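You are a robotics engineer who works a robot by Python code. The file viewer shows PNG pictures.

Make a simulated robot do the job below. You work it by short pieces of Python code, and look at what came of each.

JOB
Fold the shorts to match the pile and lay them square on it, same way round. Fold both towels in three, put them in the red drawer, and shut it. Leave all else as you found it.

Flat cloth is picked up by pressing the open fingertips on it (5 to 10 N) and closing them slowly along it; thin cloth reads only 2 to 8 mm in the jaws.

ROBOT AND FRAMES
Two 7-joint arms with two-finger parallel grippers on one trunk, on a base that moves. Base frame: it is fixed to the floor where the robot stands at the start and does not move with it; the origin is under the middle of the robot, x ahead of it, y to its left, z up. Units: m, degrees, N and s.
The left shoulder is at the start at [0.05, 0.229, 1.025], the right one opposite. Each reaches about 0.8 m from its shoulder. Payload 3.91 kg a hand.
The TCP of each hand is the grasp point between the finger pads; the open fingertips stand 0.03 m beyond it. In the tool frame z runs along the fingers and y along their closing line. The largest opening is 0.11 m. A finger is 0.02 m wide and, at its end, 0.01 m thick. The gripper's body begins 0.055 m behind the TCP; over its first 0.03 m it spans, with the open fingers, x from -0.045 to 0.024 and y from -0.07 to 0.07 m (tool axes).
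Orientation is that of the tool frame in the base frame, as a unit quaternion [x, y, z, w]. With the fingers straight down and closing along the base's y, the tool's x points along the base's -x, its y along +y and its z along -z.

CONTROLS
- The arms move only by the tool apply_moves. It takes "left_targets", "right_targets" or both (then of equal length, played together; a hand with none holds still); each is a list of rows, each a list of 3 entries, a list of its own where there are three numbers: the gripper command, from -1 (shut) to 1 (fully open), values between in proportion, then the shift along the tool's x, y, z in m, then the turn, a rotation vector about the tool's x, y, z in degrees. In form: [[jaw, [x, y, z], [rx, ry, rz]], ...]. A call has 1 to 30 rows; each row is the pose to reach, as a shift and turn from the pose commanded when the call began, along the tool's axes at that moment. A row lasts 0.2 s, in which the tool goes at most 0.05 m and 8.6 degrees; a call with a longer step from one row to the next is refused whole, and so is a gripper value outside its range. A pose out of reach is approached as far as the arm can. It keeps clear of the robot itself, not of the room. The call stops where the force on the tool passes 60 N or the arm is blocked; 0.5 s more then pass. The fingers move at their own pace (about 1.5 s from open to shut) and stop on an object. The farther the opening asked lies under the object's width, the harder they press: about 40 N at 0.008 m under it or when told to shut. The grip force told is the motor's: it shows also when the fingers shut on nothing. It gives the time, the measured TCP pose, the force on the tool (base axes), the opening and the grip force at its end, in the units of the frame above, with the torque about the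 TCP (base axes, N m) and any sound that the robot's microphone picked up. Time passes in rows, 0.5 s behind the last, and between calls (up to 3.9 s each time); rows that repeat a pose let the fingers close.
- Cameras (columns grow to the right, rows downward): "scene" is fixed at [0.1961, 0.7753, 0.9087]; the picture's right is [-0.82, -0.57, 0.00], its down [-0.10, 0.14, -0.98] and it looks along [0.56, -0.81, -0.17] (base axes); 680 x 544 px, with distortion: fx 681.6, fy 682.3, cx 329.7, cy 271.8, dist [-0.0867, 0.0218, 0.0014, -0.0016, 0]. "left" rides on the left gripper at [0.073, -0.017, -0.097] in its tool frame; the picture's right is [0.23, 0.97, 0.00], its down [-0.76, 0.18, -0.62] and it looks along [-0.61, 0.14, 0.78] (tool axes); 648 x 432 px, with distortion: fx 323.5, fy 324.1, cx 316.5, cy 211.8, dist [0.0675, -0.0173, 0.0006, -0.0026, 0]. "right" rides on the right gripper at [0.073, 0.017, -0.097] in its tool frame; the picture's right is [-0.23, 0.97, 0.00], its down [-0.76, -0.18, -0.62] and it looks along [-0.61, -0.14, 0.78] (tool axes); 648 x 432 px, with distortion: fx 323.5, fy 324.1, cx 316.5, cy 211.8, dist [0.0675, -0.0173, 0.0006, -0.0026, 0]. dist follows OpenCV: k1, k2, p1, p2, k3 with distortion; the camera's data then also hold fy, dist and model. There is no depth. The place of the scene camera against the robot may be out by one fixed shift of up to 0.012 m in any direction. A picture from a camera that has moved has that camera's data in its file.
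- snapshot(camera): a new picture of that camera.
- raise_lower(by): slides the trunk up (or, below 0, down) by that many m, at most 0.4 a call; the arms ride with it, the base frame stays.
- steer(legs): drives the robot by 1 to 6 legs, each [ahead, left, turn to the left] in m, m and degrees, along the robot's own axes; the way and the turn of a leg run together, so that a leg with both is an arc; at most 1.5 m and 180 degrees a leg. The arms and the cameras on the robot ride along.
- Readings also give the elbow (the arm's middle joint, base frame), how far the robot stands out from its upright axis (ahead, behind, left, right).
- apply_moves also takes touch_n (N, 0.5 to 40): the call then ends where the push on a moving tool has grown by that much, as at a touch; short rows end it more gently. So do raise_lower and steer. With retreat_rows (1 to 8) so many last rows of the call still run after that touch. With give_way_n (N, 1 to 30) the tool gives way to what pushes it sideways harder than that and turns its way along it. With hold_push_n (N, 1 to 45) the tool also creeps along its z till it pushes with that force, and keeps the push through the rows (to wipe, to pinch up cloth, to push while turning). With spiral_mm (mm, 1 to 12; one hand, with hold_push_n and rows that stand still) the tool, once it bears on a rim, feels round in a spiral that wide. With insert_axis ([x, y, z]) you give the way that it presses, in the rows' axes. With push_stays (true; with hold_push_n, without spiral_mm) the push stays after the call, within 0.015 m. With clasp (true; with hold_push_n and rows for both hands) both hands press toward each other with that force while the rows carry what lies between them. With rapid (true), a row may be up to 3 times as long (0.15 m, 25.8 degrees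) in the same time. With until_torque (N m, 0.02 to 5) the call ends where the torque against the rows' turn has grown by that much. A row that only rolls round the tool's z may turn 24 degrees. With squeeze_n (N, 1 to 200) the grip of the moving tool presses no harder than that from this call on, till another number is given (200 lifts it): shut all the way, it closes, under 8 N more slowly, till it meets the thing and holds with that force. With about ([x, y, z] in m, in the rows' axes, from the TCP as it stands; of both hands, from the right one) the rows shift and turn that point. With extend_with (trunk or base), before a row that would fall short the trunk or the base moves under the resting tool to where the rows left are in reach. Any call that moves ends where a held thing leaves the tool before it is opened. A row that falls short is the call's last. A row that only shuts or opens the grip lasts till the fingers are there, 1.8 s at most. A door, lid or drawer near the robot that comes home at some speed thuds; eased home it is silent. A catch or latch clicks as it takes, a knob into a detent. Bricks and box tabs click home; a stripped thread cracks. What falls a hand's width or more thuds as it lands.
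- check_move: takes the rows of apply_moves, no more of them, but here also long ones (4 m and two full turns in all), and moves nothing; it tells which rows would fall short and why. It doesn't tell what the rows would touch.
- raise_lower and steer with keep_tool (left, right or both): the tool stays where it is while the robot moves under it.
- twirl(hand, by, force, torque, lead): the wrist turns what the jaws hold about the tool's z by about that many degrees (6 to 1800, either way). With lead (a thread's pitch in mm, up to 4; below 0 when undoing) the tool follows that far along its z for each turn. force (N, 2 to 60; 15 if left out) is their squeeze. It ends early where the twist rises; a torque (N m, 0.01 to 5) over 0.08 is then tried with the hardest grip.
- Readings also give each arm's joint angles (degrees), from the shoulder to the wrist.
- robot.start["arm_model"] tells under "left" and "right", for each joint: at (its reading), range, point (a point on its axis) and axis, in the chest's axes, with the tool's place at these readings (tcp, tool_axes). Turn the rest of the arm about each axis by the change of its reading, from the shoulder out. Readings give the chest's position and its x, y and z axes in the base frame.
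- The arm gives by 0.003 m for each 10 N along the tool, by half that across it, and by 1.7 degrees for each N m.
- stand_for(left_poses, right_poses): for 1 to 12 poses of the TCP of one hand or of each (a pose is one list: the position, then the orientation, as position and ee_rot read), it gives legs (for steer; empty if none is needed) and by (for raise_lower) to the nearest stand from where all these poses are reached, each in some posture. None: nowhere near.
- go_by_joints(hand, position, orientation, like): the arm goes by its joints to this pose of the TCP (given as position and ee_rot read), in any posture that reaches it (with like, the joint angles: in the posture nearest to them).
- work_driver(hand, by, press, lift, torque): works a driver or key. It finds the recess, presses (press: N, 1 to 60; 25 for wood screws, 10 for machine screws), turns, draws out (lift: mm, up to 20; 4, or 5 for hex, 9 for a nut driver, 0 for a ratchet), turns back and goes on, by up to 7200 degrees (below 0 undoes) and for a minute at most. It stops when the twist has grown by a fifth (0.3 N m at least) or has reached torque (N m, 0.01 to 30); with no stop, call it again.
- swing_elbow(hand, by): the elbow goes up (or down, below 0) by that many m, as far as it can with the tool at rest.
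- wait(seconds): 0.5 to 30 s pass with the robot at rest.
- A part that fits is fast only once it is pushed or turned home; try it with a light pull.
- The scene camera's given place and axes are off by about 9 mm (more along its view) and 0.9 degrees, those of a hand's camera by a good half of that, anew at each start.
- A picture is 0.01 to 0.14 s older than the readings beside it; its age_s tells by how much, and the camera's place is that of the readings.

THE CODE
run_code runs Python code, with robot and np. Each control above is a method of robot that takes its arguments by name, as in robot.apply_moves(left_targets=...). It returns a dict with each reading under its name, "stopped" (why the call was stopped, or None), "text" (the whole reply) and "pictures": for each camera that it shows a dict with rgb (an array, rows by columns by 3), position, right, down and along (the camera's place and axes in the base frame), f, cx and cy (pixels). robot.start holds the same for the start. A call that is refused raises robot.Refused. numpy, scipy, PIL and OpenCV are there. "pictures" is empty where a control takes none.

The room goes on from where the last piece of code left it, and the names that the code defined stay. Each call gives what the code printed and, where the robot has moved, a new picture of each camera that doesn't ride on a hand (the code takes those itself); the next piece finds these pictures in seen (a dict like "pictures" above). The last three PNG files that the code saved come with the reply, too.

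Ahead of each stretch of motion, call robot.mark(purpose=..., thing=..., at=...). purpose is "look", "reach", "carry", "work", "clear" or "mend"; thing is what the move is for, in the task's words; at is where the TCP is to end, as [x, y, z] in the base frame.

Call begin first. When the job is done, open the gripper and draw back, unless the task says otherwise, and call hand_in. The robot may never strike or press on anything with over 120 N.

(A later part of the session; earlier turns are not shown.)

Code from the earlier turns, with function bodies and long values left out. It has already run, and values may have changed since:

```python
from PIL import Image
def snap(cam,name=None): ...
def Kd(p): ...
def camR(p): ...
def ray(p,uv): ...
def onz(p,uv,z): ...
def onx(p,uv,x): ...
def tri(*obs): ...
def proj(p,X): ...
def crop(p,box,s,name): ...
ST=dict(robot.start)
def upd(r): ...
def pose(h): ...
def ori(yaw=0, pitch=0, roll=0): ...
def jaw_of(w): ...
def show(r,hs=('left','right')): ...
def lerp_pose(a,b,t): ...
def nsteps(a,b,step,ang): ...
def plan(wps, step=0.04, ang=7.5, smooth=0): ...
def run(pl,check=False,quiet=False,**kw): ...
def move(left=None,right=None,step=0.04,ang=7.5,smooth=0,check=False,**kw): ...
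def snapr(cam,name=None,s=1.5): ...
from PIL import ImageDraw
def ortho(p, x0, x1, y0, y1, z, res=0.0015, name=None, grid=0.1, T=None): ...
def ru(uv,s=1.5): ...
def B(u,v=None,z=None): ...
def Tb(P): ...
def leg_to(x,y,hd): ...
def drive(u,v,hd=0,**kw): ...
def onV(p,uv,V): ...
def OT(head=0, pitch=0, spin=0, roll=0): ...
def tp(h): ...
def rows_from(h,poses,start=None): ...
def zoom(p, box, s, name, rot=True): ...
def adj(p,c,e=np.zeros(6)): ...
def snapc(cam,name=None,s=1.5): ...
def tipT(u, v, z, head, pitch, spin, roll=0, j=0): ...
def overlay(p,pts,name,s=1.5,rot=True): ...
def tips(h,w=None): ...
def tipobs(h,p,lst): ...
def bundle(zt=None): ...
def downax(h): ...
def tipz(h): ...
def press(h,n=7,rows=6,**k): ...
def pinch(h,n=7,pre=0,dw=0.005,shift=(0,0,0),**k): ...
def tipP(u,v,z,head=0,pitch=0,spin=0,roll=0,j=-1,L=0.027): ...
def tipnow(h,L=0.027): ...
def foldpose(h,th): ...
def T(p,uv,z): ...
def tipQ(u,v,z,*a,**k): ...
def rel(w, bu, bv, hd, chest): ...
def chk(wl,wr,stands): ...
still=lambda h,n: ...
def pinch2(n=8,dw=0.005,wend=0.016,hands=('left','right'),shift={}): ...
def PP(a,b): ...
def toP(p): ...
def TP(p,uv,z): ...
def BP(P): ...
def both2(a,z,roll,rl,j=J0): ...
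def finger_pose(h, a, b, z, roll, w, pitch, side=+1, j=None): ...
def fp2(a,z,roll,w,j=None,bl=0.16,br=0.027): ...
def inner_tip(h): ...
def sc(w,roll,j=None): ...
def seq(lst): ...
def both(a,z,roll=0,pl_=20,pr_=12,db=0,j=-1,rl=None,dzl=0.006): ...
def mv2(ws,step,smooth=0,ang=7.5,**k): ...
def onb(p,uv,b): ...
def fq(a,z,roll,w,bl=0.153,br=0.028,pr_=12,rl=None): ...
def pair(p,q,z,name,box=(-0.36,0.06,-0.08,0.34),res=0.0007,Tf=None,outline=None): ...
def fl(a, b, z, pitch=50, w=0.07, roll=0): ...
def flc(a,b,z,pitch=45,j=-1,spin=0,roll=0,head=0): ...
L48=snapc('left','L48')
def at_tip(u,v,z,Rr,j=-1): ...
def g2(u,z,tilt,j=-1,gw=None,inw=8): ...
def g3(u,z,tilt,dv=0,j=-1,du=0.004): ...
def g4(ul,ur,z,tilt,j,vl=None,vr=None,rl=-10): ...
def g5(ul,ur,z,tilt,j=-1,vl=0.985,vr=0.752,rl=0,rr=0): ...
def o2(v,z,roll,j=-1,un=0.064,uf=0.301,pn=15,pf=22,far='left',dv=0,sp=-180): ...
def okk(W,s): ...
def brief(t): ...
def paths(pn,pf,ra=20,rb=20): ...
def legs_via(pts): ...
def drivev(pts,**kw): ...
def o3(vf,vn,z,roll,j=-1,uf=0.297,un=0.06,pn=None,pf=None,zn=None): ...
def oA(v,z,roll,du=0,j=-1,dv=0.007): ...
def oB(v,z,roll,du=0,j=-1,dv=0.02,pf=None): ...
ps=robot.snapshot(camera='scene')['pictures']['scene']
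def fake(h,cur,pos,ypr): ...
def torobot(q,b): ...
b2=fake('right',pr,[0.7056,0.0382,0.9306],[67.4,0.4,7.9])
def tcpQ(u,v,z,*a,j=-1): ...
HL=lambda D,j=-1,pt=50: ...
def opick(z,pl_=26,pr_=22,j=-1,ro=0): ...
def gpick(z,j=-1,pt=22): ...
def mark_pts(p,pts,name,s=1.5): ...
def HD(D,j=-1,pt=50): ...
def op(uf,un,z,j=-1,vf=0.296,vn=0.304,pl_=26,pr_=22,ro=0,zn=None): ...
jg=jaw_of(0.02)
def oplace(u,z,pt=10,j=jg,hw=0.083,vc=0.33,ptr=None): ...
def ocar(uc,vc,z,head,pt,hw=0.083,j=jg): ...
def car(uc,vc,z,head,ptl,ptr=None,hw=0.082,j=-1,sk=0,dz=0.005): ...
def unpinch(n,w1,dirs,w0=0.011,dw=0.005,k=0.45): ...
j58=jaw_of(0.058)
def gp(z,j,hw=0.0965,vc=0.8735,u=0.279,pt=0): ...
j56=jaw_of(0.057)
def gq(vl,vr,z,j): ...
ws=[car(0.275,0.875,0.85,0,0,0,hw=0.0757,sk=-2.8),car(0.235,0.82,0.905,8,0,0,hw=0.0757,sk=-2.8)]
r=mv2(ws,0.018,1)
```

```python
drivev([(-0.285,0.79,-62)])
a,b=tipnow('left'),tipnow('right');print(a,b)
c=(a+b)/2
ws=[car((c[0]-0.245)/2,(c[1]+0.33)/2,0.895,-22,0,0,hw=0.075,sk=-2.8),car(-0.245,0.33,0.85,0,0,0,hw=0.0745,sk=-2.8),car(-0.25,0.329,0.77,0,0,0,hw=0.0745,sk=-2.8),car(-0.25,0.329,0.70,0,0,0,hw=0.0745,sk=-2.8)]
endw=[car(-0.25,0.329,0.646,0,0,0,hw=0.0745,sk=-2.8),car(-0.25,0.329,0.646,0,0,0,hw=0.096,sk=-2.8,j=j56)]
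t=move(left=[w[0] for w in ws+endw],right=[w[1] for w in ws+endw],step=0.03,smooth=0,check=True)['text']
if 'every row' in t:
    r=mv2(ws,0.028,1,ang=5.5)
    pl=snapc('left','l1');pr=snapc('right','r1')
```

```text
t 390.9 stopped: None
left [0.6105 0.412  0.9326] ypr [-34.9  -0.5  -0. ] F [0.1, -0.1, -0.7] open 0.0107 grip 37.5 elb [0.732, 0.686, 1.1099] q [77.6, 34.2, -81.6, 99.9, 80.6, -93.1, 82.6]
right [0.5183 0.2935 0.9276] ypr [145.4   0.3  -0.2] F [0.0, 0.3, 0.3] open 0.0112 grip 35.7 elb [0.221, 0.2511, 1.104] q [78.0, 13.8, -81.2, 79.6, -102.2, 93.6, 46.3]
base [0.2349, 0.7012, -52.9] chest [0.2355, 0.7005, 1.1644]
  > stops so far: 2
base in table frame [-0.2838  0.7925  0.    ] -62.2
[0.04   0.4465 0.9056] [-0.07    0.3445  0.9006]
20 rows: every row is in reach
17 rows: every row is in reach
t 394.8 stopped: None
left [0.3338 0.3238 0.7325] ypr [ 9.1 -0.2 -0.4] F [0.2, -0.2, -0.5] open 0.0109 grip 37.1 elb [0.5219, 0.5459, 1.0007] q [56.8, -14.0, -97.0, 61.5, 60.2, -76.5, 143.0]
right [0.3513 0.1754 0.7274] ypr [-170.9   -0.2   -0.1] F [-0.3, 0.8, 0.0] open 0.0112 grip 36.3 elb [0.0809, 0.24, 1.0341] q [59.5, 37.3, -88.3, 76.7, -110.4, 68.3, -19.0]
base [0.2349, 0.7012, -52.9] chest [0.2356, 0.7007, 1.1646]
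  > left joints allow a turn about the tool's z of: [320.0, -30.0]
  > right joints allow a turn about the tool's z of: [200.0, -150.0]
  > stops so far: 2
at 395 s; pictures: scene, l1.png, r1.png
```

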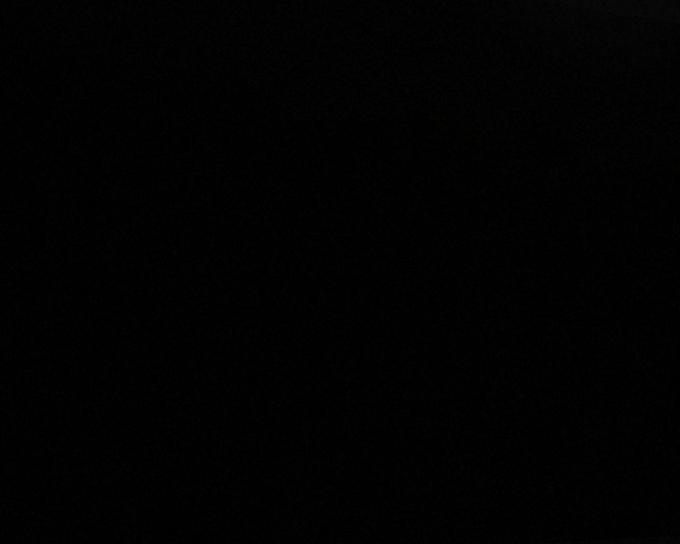

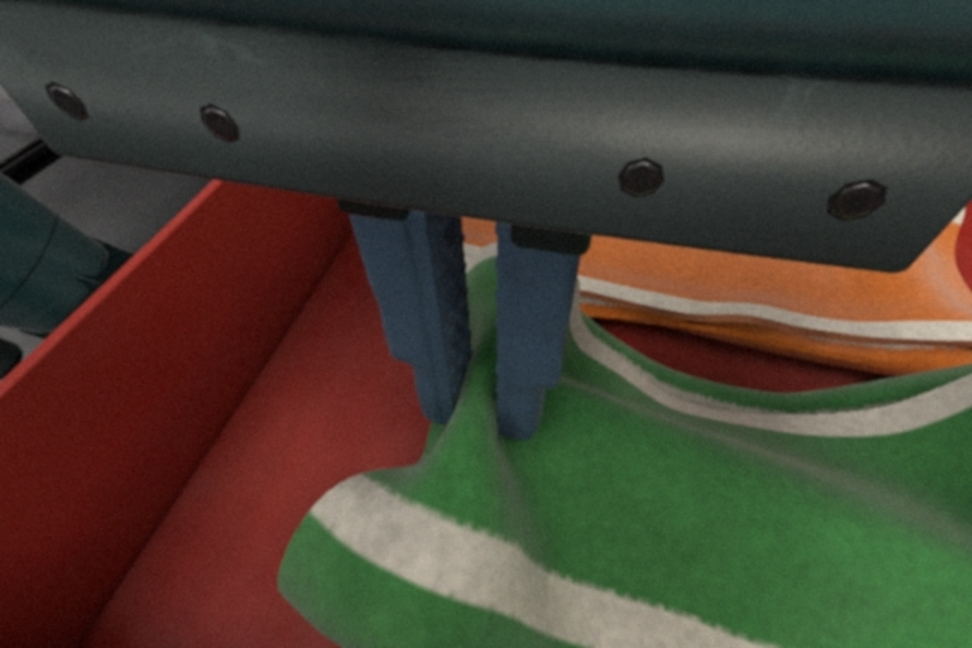

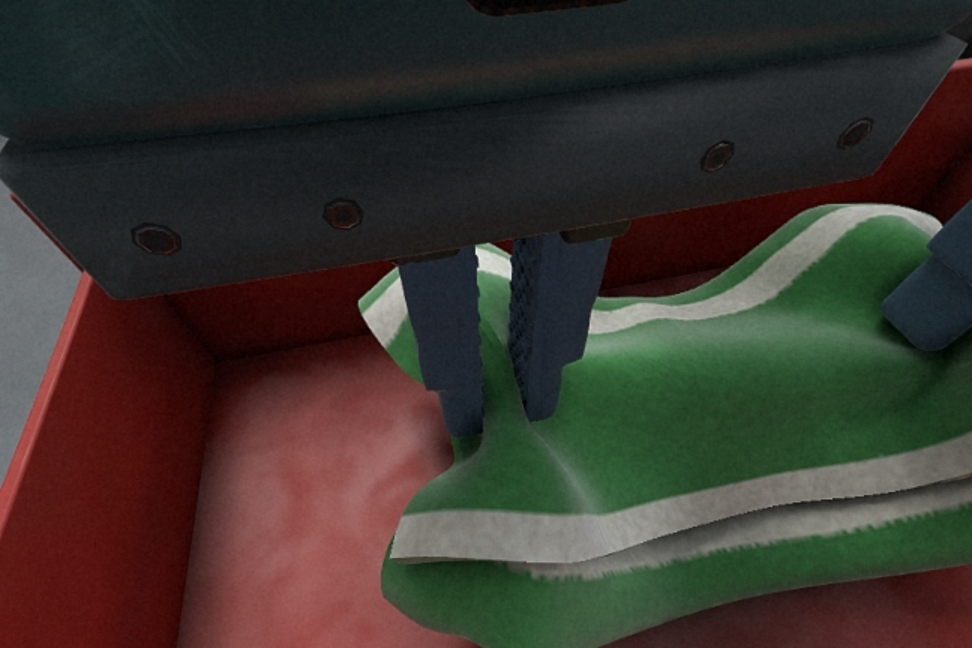

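```python
print('front wall base',np.round(T(pr,(217,360),0.632),3),np.round(T(pr,(700,272),0.632),3),'right wall',np.round(T(pr,(180,640),0.632),3))
print('orange near edge',np.round(T(pl,(620,320),0.637),3),np.round(T(pl,(870,372),0.637),3),'left wall',np.round(T(pl,(90,630),0.632),3))
print(tipnow('left'),tipnow('right'))
```

```text
front wall base [-0.345  0.139  0.632] [-0.344  0.396  0.632] right wall [-0.228  0.14   0.632]
orange near edge [-0.15   0.358  0.637] [-0.157  0.249  0.637] left wall [-0.32   0.523  0.632]
[-0.2472  0.4038  0.7055] [-0.2538  0.2548  0.7004]
at 395 s; pictures: none, as the robot has not moved
```

```python
r=mv2([car(-0.249,0.329,0.650,0,0,0,sk=-2.8,hw=0.0745,dz=0.005)],0.013)
r=upd(robot.apply_moves(left_targets=still('left',5),right_targets=still('right',5),hold_push_n=4));show(r)
print(tipnow('left'),tipnow('right'))
pl=snapc('left','l1');pr=snapc('right','r1')
```

```text
4 rows: every row is in reach
t 396.2 stopped: None
left [0.3357 0.3238 0.6829] ypr [9.3 0.1 0.3] F [0.1, -0.1, 0.1] open 0.0107 grip 37.3 elb [0.496, 0.553, 0.982] q [51.6, -17.3, -98.5, 50.0, 58.3, -71.0, 137.7]
right [0.3524 0.1747 0.6775] ypr [-170.7    0.2    0.1] F [-0.5, 0.5, 1.0] open 0.0112 grip 37.2 elb [0.1, 0.2531, 1.0111] q [55.6, 32.4, -89.3, 67.1, -111.6, 63.1, -22.3]
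base [0.2349, 0.7012, -52.9] chest [0.2355, 0.7008, 1.1646]
  > left joints allow a turn about the tool's z of: [310.0, -40.0]
  > right joints allow a turn about the tool's z of: [200.0, -150.0]
  > stops so far: 2
t 397.5 stopped: None
left [0.3363 0.324  0.6774] ypr [9.4 0.1 0.3] F [0.1, -0.1, 1.2] open 0.0107 grip 36.8 elb [0.4932, 0.5532, 0.98] q [51.0, -17.8, -98.6, 48.4, 58.1, -70.3, 137.0]
right [0.3524 0.175  0.6747] ypr [-170.6    0.2    0.1] F [-0.4, -0.1, 3.1] open 0.0112 grip 36.9 elb [0.1018, 0.2538, 1.009] q [55.3, 32.1, -89.3, 66.5, -111.7, 62.7, -22.6]
base [0.2349, 0.7012, -52.9] chest [0.2355, 0.7009, 1.1646]
  > left joints allow a turn about the tool's z of: [310.0, -40.0]
  > right joints allow a turn about the tool's z of: [200.0, -150.0]
  > stops so far: 2
[-0.2446  0.404   0.6504] [-0.253   0.2542  0.6477]
at 398 s; pictures: scene, l1.png, r1.png
```

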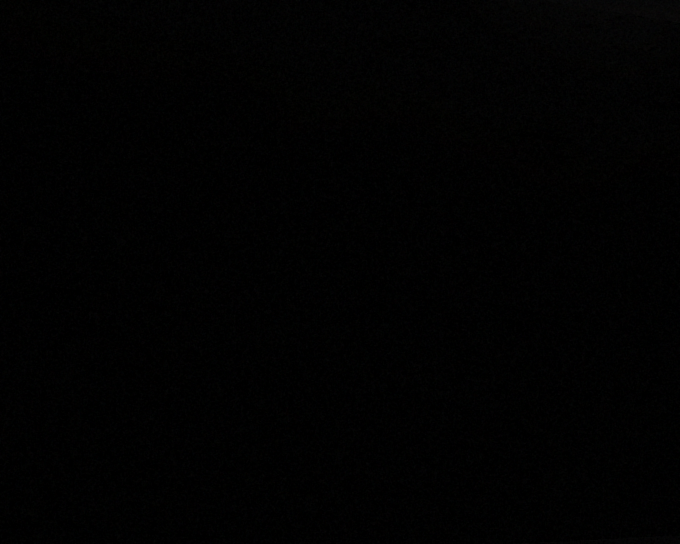

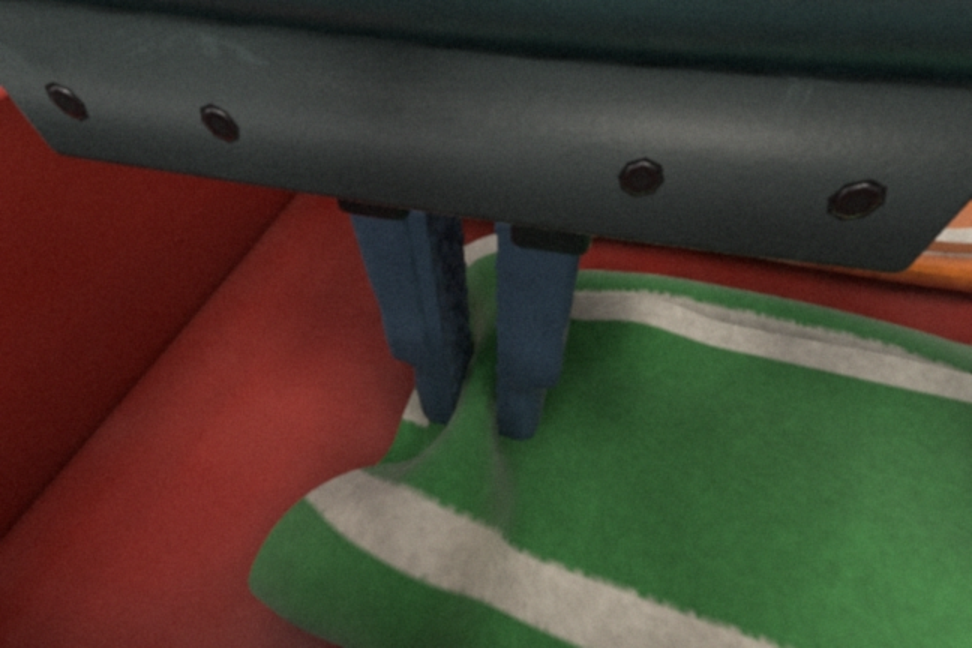

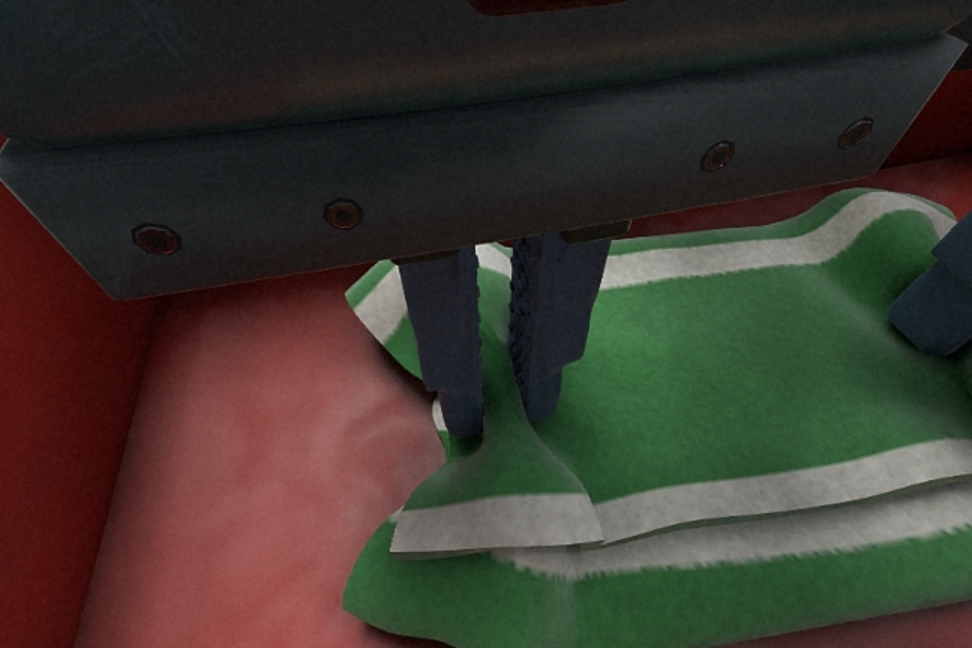

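```python
robot.mark(purpose='clear',thing='green towel',at=[float(x) for x in B(-0.25,0.33,0.84)])
r=unpinch(3,0.058,{'left':(0,1,0),'right':(0,-1,0)})
ws=[car(-0.249,0.329,0.685,0,0,0,sk=-2.8,hw=0.096,j=j58),(tipQ(-0.24,0.43,0.82,0,0,0,0,j=j58),tipQ(-0.26,0.24,0.81,0,8,-185,0,j=j58))]
r=mv2(ws,0.028,1)
pl=snapc('left','l1');pr=snapc('right','r1')
pair(pl,pr,0.645,'both',box=(-0.4,0.05,0.1,0.56),res=0.0008,Tf=B)
```

```text
t 400.2 stopped: None
left [0.3332 0.3443 0.6739] ypr [ 9.6 -0.1  0.4] F [0.4, -0.6, 2.1] open 0.0562 grip 0.0 elb [0.5078, 0.5631, 0.972] q [50.0, -14.3, -99.3, 55.5, 56.2, -71.1, 141.2]
right [0.3558 0.1544 0.6746] ypr [-170.4    0.4    0.1] F [-0.6, 0.1, 0.7] open 0.059 grip 0.0 elb [0.1128, 0.255, 1.0089] q [56.0, 30.1, -88.4, 60.4, -109.6, 62.6, -27.6]
base [0.2349, 0.7012, -52.9] chest [0.2355, 0.7008, 1.1646]
  > left joints allow a turn about the tool's z of: [320.0, -40.0]
  > right joints allow a turn about the tool's z of: [210.0, -140.0]
  > stops so far: 2
left [-0.2445  0.4246  0.6439] 0.6437129018438927
right [-0.253   0.2333  0.6446] 0.6444951677640074
7 rows: every row is in reach
t 402.1 stopped: None
left [0.3354 0.3505 0.8498] ypr [ 9.4  0.1 -0. ] F [0.3, 0.1, -0.3] open 0.0593 grip 0.1 elb [0.5668, 0.5419, 1.0369] q [64.9, -7.6, -88.4, 84.2, 64.8, -92.3, 153.2]
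right [0.3433 0.1592 0.8397] ypr [-175.8   -7.8   -0.6] F [-0.4, -0.3, 0.5] open 0.059 grip 0.0 elb [0.0301, 0.229, 1.0791] q [66.0, 48.8, -80.9, 91.0, -103.2, 73.7, -15.4]
base [0.2349, 0.7012, -52.9] chest [0.2357, 0.7005, 1.1653]
  > left joints allow a turn about the tool's z of: [330.0, -20.0]
  > right joints allow a turn about the tool's z of: [190.0, -150.0]
  > stops so far: 2
at 402 s; pictures: scene, l1.png, r1.png, both.png
```

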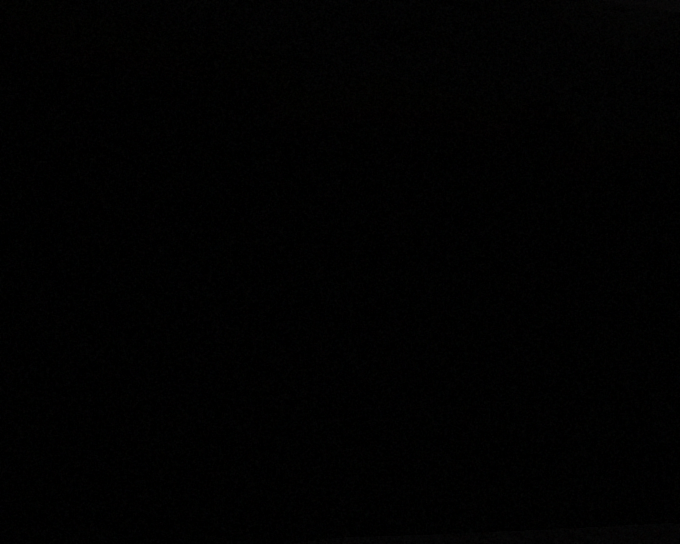

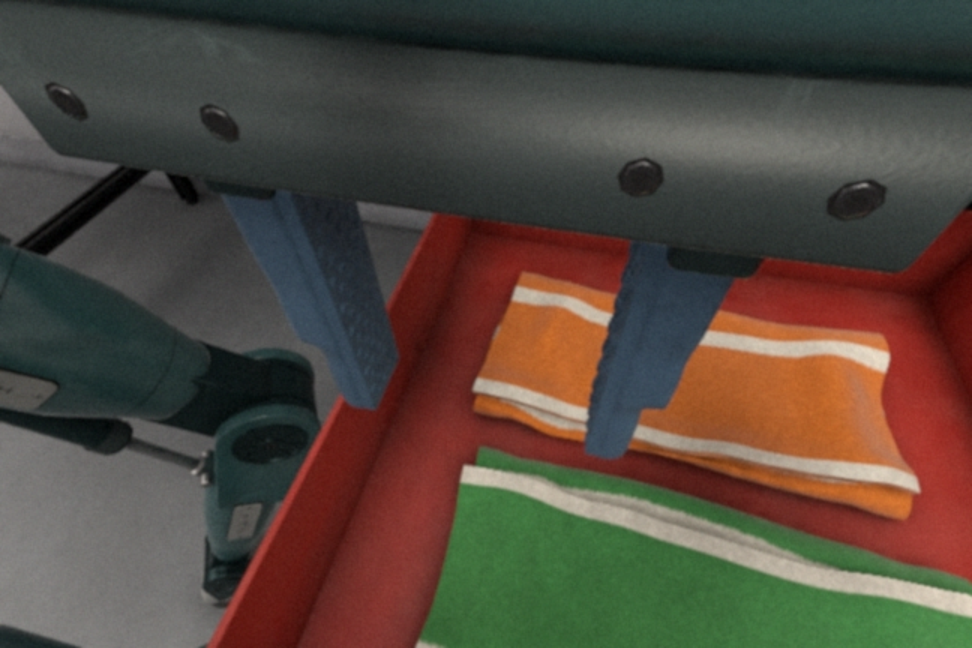

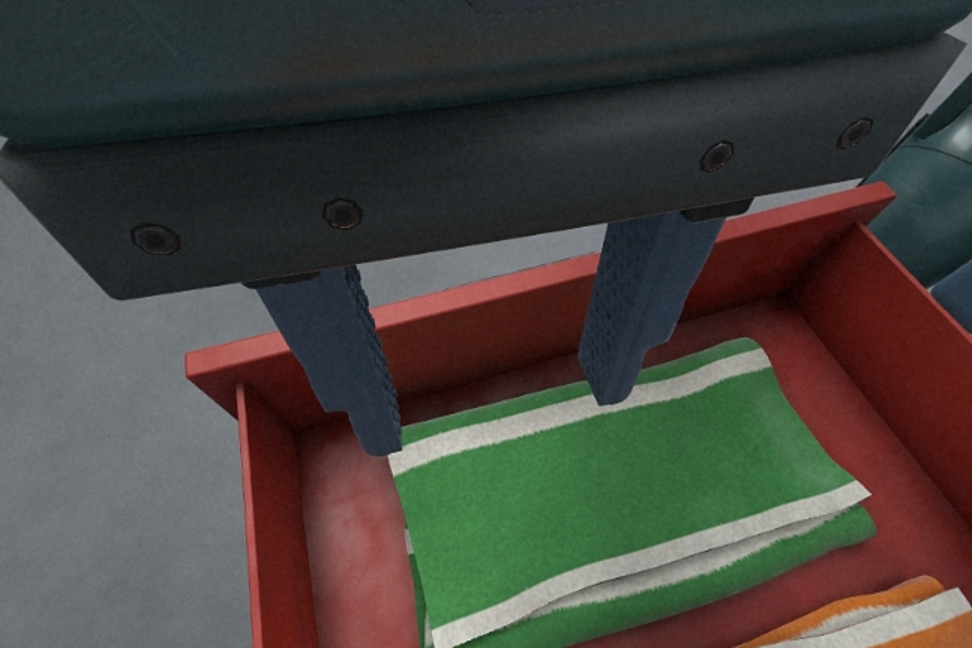

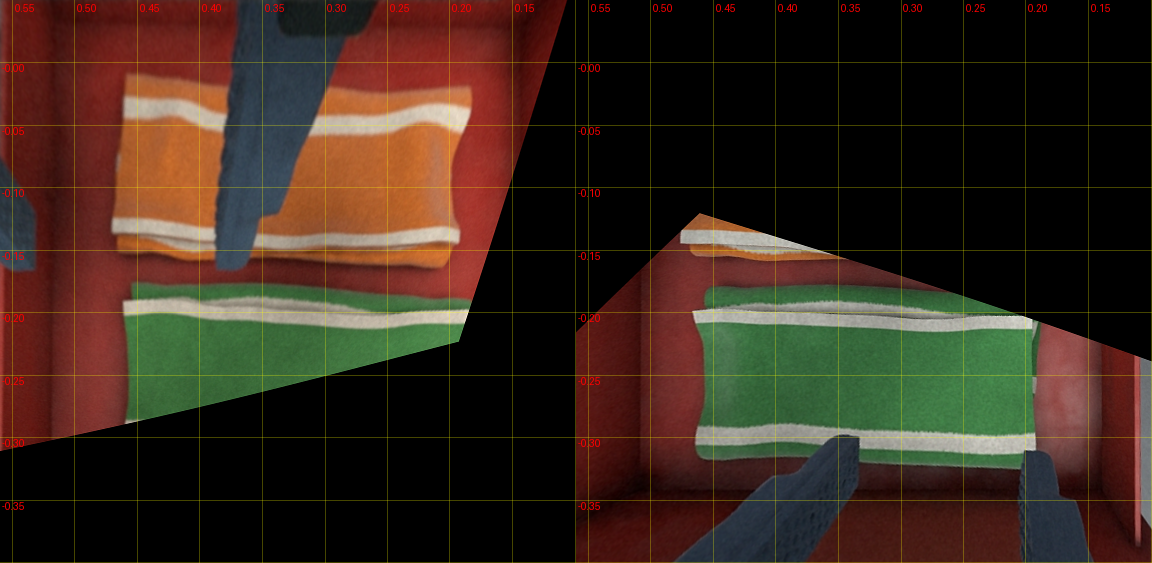

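```python
robot.mark(purpose='reach',thing='red drawer: front',at=[float(x) for x in B(-0.40,0.33,0.72)])
def PU(u,z=0.70,pt=52,j=j58): return tipQ(u,0.33,z,0,pt,-180,0,j=j)
wl=[tipQ(-0.17,0.46,0.89,-15,3,0,0,j=j58),tipQ(0.0,0.52,0.94,-35,8,0,0,j=0.6),tipQ(0.10,0.56,0.96,-50,10,0,0,j=1)]
wr=[tipQ(-0.35,0.29,0.81,0,28,-180,0,j=j58),tipQ(-0.395,0.33,0.76,0,46,-180,0,j=j58),PU(-0.38)]
t=move(left=wl+[wl[-1]]*2,right=wr+[PU(-0.2),PU(0.005)],step=0.04,check=True)['text']
if 'every row' in t:
    r=move(left=wl,right=wr,step=0.03,smooth=1)
    pr=snapc('right','r1')
```

```text
22 rows: every row is in reach
t 405.6 stopped: None
left [0.6478 0.5358 0.9903] ypr [-40.9  10.1  -0. ] F [0.1, 0.2, -0.5] open 0.11 grip 0.1 elb [0.7571, 0.8249, 1.1472] q [82.2, 60.9, -78.6, 129.1, 80.1, -94.1, 78.8]
right [0.1912 0.2257 0.7179] ypr [-170.9  -52.3   -0. ] F [-1.0, -0.8, 2.2] open 0.059 grip 0.0 elb [-0.121, 0.313, 1.06] q [18.4, 72.1, -69.1, 89.2, -19.4, 29.3, -121.5]
base [0.2349, 0.7012, -52.9] chest [0.2355, 0.7006, 1.1653]
  > left joints allow a turn about the tool's z of: [250.0, -90.0]
  > right joints allow a turn about the tool's z of: [330.0, -80.0]
  > stops so far: 2
at 406 s; pictures: scene, r1.png
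```

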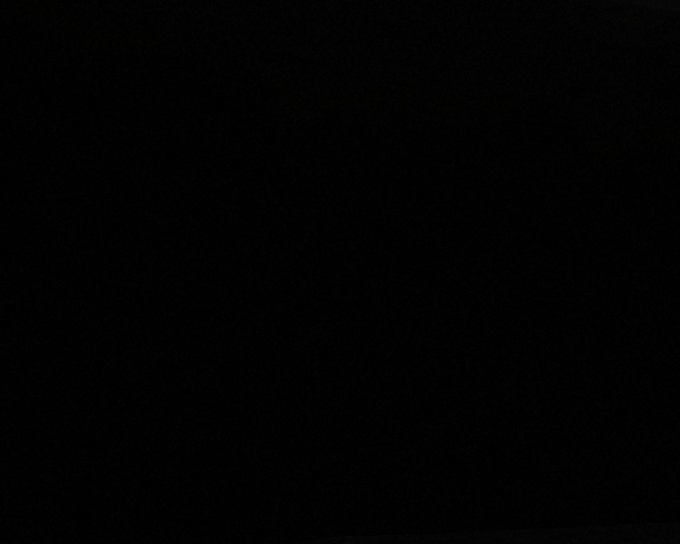

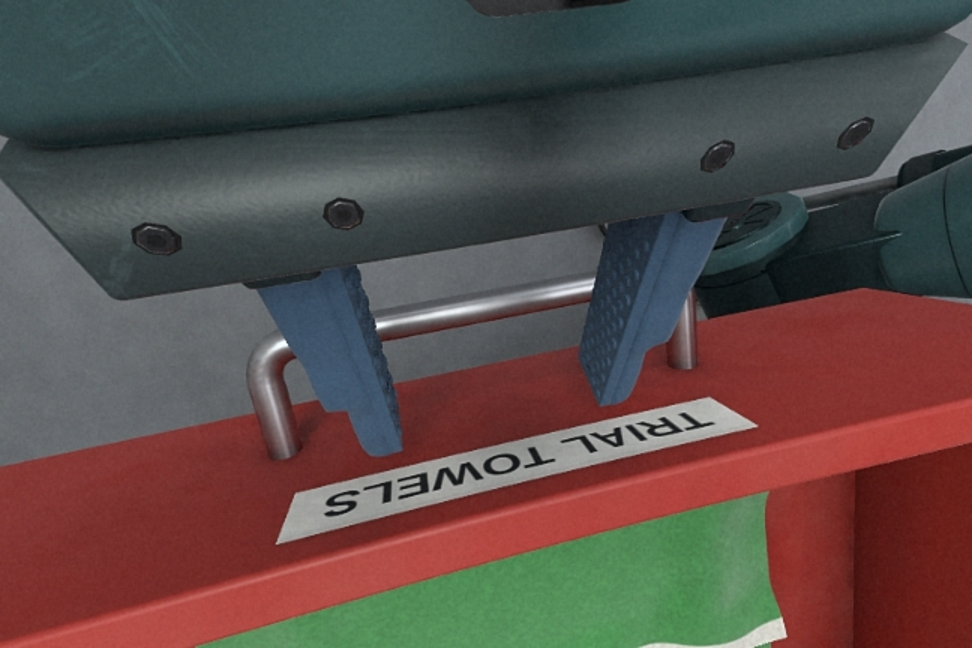

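```python
robot.mark(purpose='work',thing='red drawer: push shut',at=[float(x) for x in B(-0.02,0.33,0.72)])
us=[-0.372,-0.363,-0.352,-0.338]+list(np.arange(-0.32,-0.075,0.018))+[-0.07,-0.056,-0.045,-0.036]
r=run({'right':[PU(u) for u in us]})
print(tipnow('right'))
if not r['stopped']:
    r=move(right=[PU(0.016)],step=0.004,touch_n=10)
    print(tipnow('right'))
pr=snapc('right','r1')
```

```text
t 410.5 stopped: None
right [0.5305 0.2815 0.7181] ypr [-170.6  -51.9    0. ] F [-2.7, -0.8, 0.9] open 0.059 grip 0.5 elb [0.1481, 0.2531, 1.0229] q [62.4, 24.5, -111.3, 72.0, -33.7, 2.9, -76.6]
base [0.2349, 0.7012, -52.9] chest [0.2356, 0.7005, 1.1639]
  > right joints allow a turn about the tool's z of: [350.0, -130.0]
  > stops so far: 2
[-0.0386  0.3306  0.7014]
t 413.2 stopped: stopped in row 11 (right hand): the force on the tool changed by as much as was asked; the commanded pose now lies on the row's line, as far along as the tool got
right [0.5624 0.2871 0.7185] ypr [-170.5  -52.     0.2] F [-5.2, -1.3, 3.0] open 0.059 grip 0.0 elb [0.177, 0.2629, 1.0201] q [62.8, 18.8, -111.6, 66.0, -33.1, 3.9, -74.9]
base [0.235, 0.7012, -52.9] chest [0.2355, 0.7006, 1.1639]
  > right joints allow a turn about the tool's z of: [340.0, -130.0]
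  > heard: thud
  > stops so far: 2
  > stopped in row 11 (right hand): the force on the tool changed by as much as was asked; the commanded pose now lies on the row's line, as far along as the tool got
[-0.0062  0.3309  0.7019]
at 413 s; pictures: scene, r1.png
```

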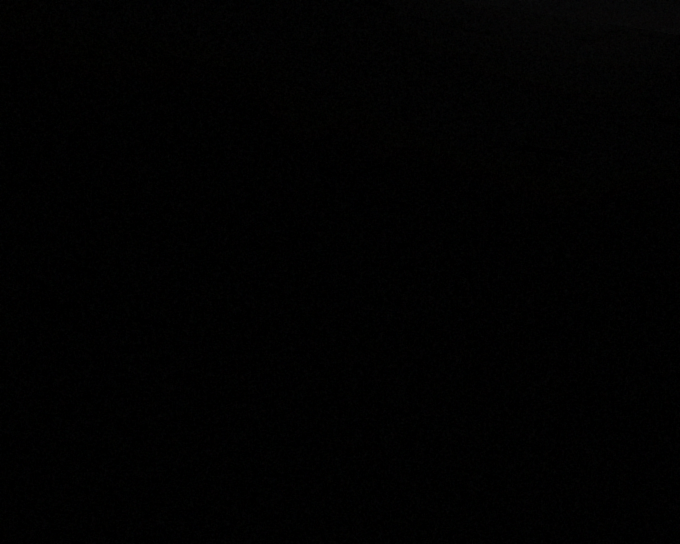

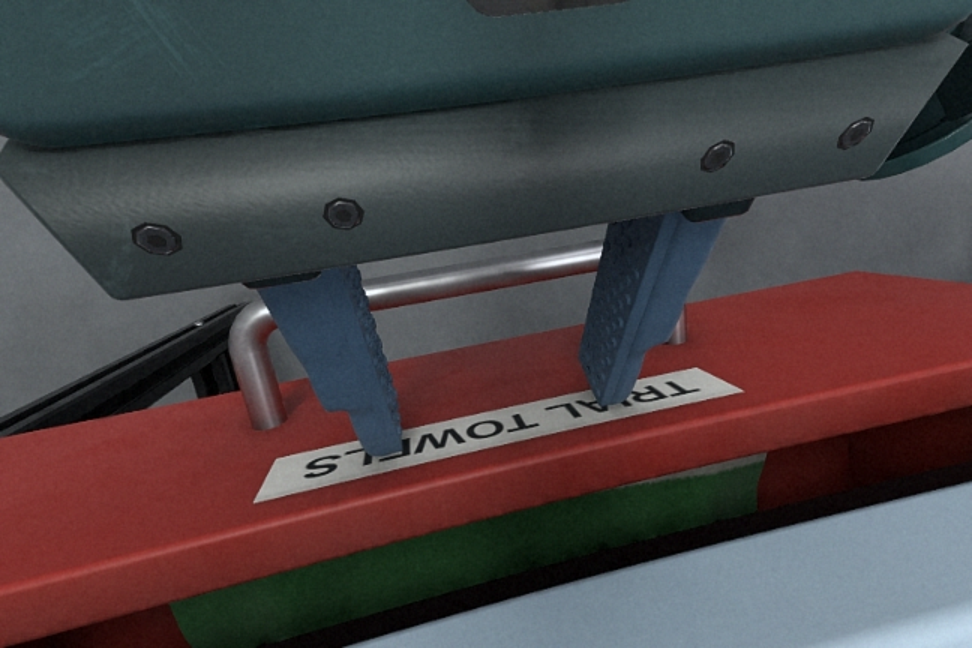

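```python
print('bar',np.round(T(pr,(500,272),0.664),4),'roots',np.round(T(pr,(266,424),0.664),4),np.round(T(pr,(677,341),0.664),4))
print('panel top outer',np.round(T(pr,(500,468),0.735),4),'inner',np.round(T(pr,(500,513),0.735),4))
print('table edge',np.round(T(pr,(700,545),0.77),4),np.round(T(pr,(900,632),0.798),4))
# the same before opening
print('before: bar',np.round(T(b2,(236,453),0.664),4))
mark_pts(pr,[(-0.038,v,0.664) for v in(0.26,0.30,0.345,0.39)]+[(0.008,v,0.735) for v in (0.25,0.33,0.42)],'r1')
```

```text
bar [-0.0373  0.344   0.664 ] roots [0.0019 0.2527 0.664 ] [0.0025 0.4116 0.664 ]
panel top outer [-0.0007  0.3244  0.735 ] inner [0.0109 0.3226 0.735 ]
table edge [0.0022 0.3532 0.77  ] [-0.0052  0.3606  0.798 ]
before: bar [-0.0389  0.316   0.664 ]
at 413 s; pictures: r1.png
```

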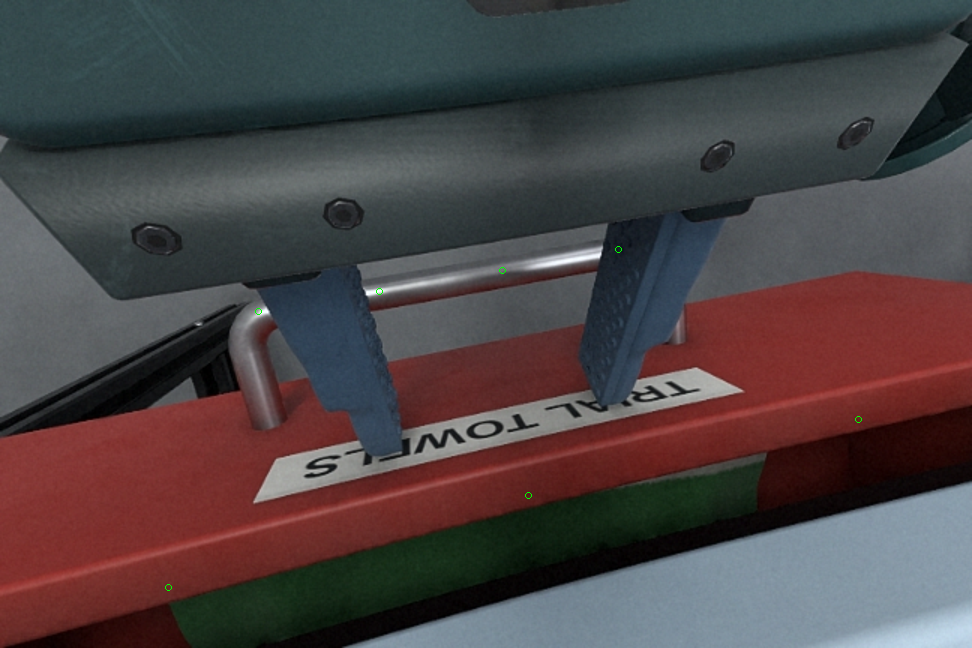

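```python
robot.mark(purpose='clear',thing='red drawer',at=[float(x) for x in B(-0.2,0.33,0.9)])
r=move(right=[PU(-0.05,0.735),tipQ(-0.13,0.33,0.81,0,36,-190,0,j=0.6),tipQ(-0.17,0.33,0.88,0,22,-205,0,j=1)],step=0.03,smooth=1)
pr=snapc('right','r1')
names=['L39','L40','L41','L42','L43','L44','L45','L46','R46','L47','R47','L48']
sheet=Image.new('RGB',(4*432,3*288))
for i,n in enumerate(names):
    im=Image.fromarray(globals()[n]['rgb'][::-1,::-1]).resize((432,288));ImageDraw.Draw(im).text((4,4),n,fill=(255,255,0));sheet.paste(im,(432*(i%4),288*(i//4)))
sheet.save('sheet.png')
```

```text
t 417.6 stopped: None
right [0.4106 0.2607 0.9079] ypr [162.6 -19.8  -9.8] F [-0.7, -0.4, 0.9] open 0.11 grip 0.1 elb [0.0649, 0.2139, 1.1981] q [100.5, 43.7, -118.4, 109.7, 89.4, -45.6, -152.6]
base [0.2349, 0.7012, -52.9] chest [0.2356, 0.7005, 1.1644]
  > right joints allow a turn about the tool's z of: [320.0, -20.0]
  > stops so far: 2
at 418 s; pictures: scene, r1.png, sheet.png
```

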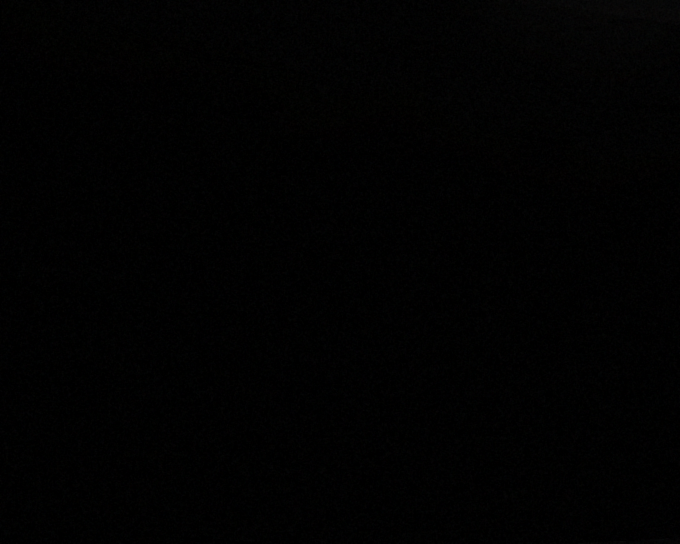

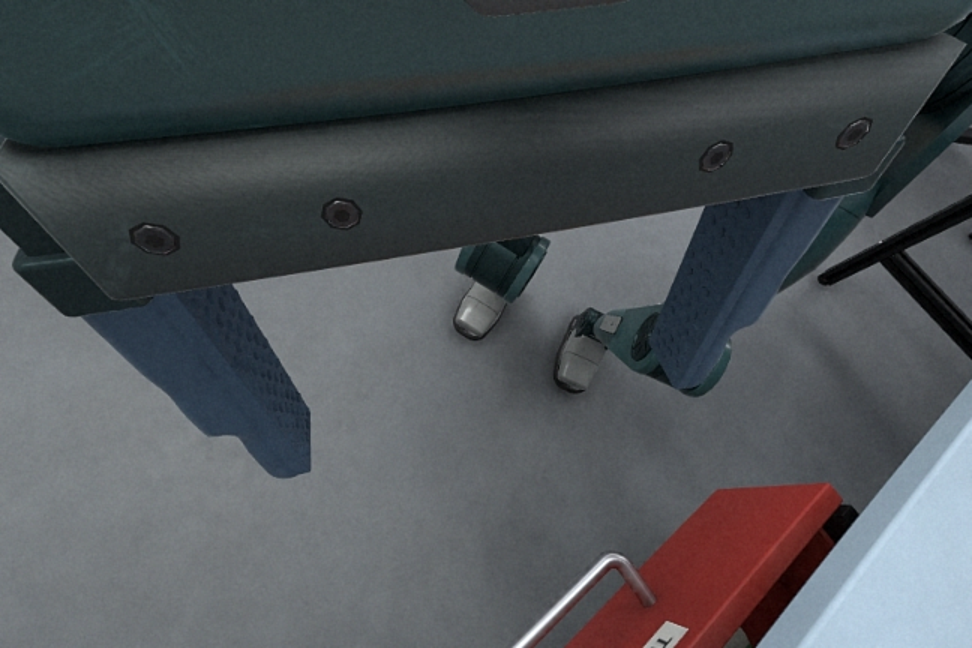

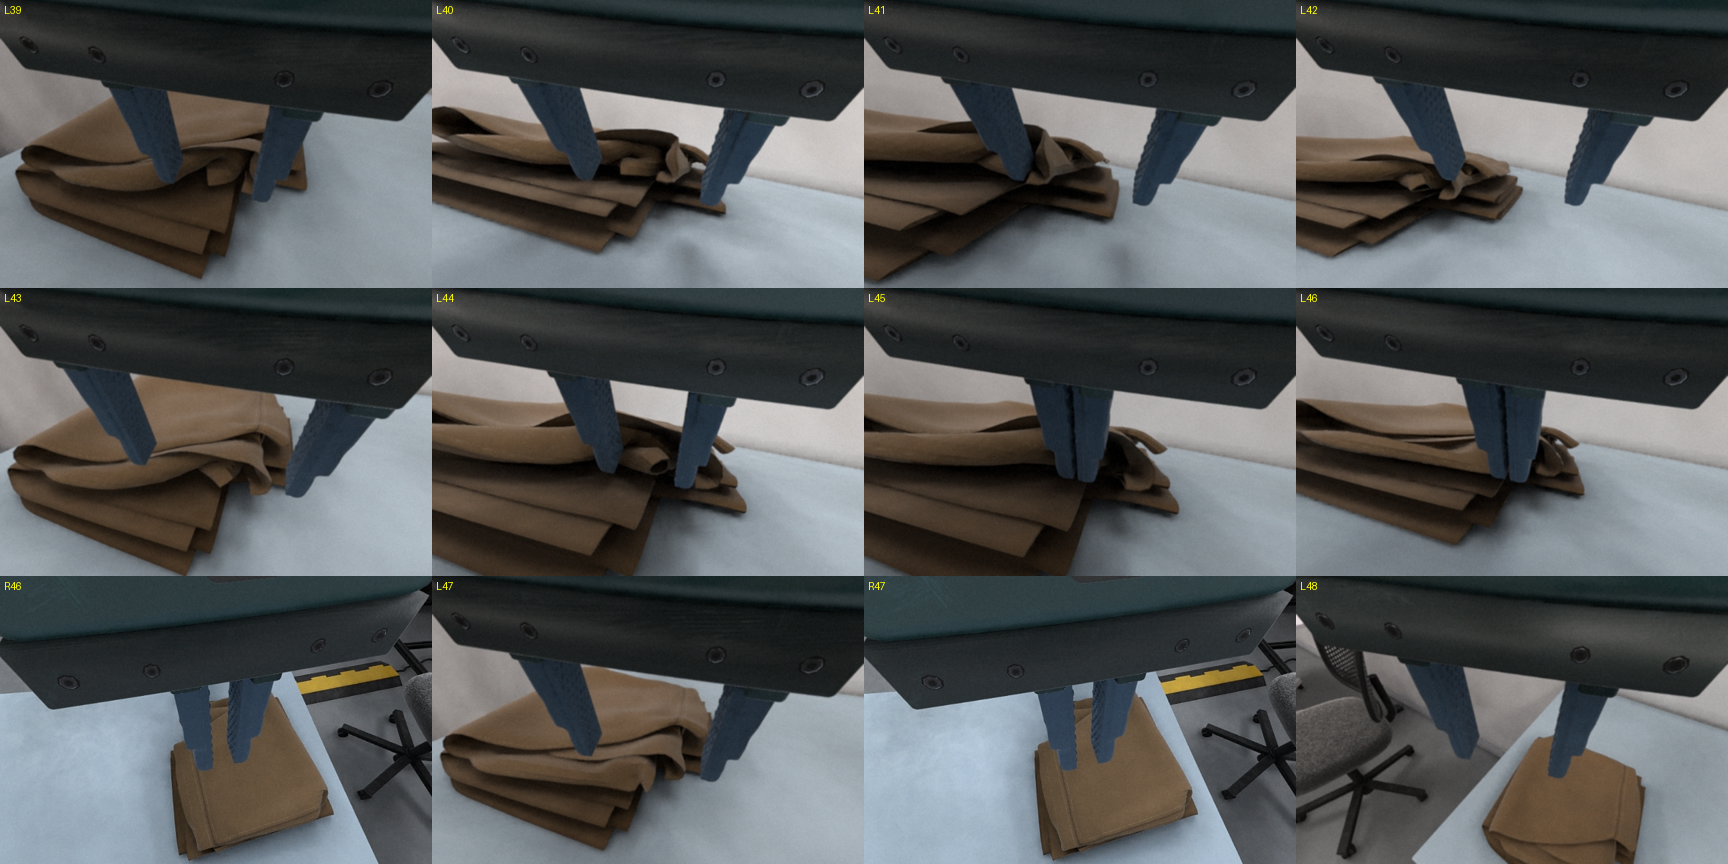

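```python
print('bar',np.round(T(pr,(560,605),0.664),4),'root',np.round(T(pr,(648,600),0.664),4))
pl=snapc('left','l1')
Image.fromarray(L48['rgb'][::-1,::-1]).resize((972,648),Image.BICUBIC).save('z1.png')
print(ST['left_opening'],ST['right_opening'],tipnow('left'),tipnow('right'))
```

```text
bar [-0.0429  0.3561  0.664 ] root [-0.0051  0.4098  0.664 ]
0.11 0.11 [0.0998 0.5588 0.9635] [-0.1714  0.3294  0.8829]
at 418 s; pictures: l1.png, z1.png
```

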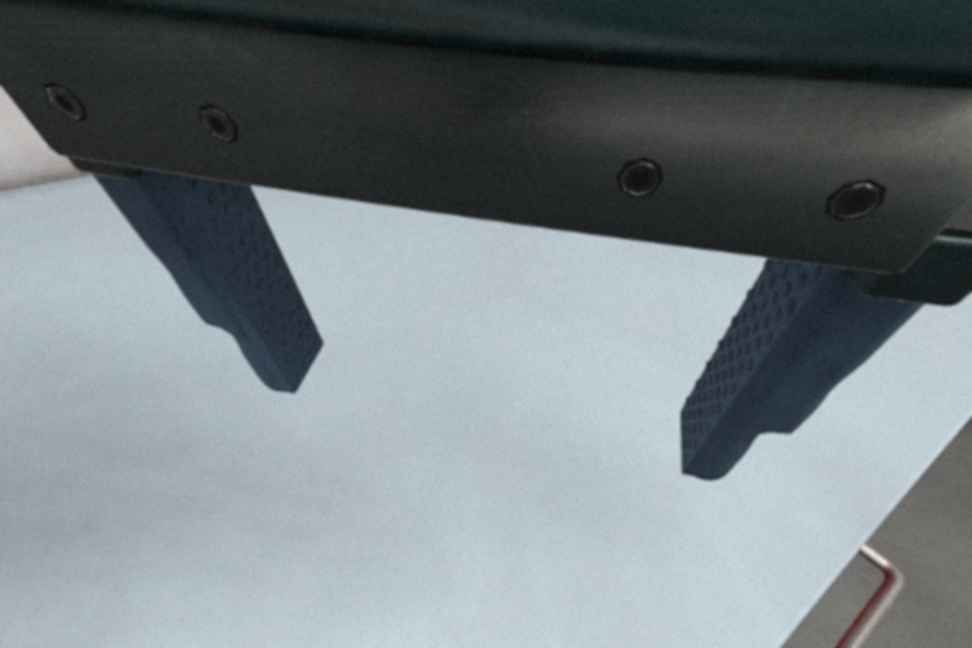

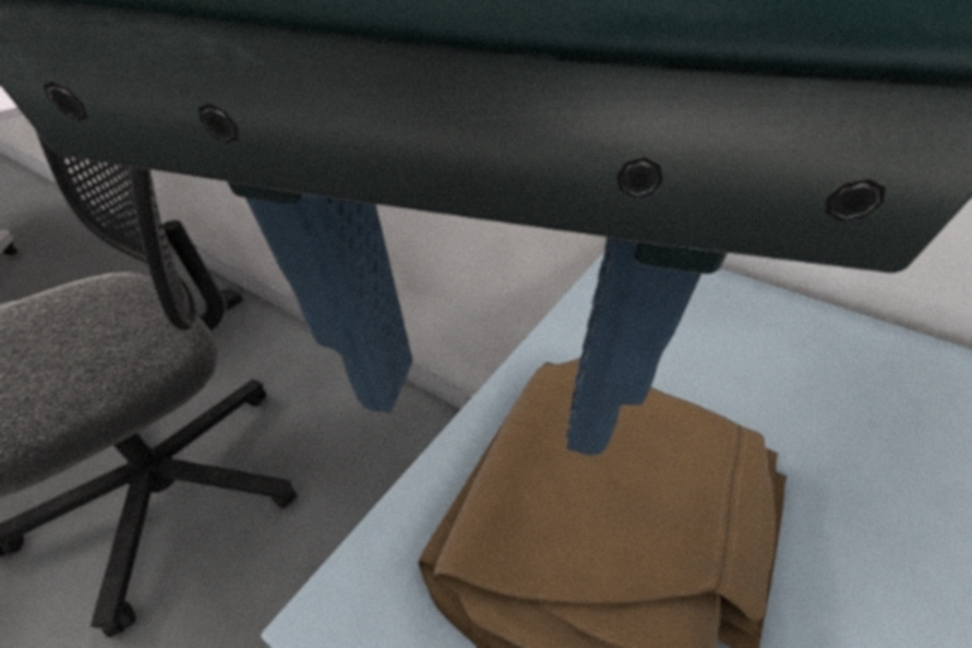

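```python
print('R: table edge',[np.round(T(pr,uv,0.798),4) for uv in((800,646),(900,518),(970,424))],'low',[np.round(T(pr,uv,0.77),4) for uv in((760,644),(970,383))])
print('R: panel top outer corner',np.round(T(pr,(829,485),0.735),4),'inner',np.round(T(pr,(842,500),0.735),4),'bottom',np.round(T(pr,(717,491),0.616),4))
print('L: bar',np.round(T(pl,(868,616),0.664),4),'bend',np.round(T(pl,(894,579),0.664),4),'table edge',np.round(T(pl,(870,536),0.798),4))
print('earlier view: table edge',np.round(T(b2,(300,492),0.798),4),np.round(T(b2,(200,362),0.798),4),'bar',np.round(T(b2,(236,453),0.664),4))
X,e=tri((pr,ru((612,560))),(ps,(80+790/4,270+712/4)));print('near bend vs earlier scene ray',Tb(X),e)
im=Image.fromarray(pr['rgb'][::-1,::-1]).crop((460,280,648,432)).resize((1128,912),Image.LANCZOS);a=np.array(im).astype(float)
Image.fromarray(np.clip((a/255)**0.55*255,0,255).astype('u1')).save('z1.png')
a=np.array(Image.fromarray(ps['rgb']).crop((50,380,170,500)).resize((840,840),Image.LANCZOS)).astype(float)
Image.fromarray(np.clip((a/255)**0.45*255,0,255).astype('u1')).save('z2.png')
```

```text
R: table edge [array([-0.0063,  0.4087,  0.798 ]), array([-0.0048,  0.5023,  0.798 ]), array([-0.0059,  0.5889,  0.798 ])] low [array([-0.0014,  0.4071,  0.77  ]), array([-0.0016,  0.6545,  0.77  ])]
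R: panel top outer corner [-0.0049  0.5363  0.735 ] inner [0.0066 0.5366 0.735 ] bottom [-0.0036  0.5404  0.616 ]
L: bar [-0.0346  0.2956  0.664 ] bend [-0.0346  0.2504  0.664 ] table edge [0.003  0.3556 0.798 ]
earlier view: table edge [-0.001   0.1547  0.798 ] [-0.0003  0.2779  0.798 ] bar [-0.0389  0.316   0.664 ]
near bend vs earlier scene ray [-0.0408  0.4046  0.6633] [0.0012, 0.0012]
at 418 s; pictures: z1.png, z2.png
```

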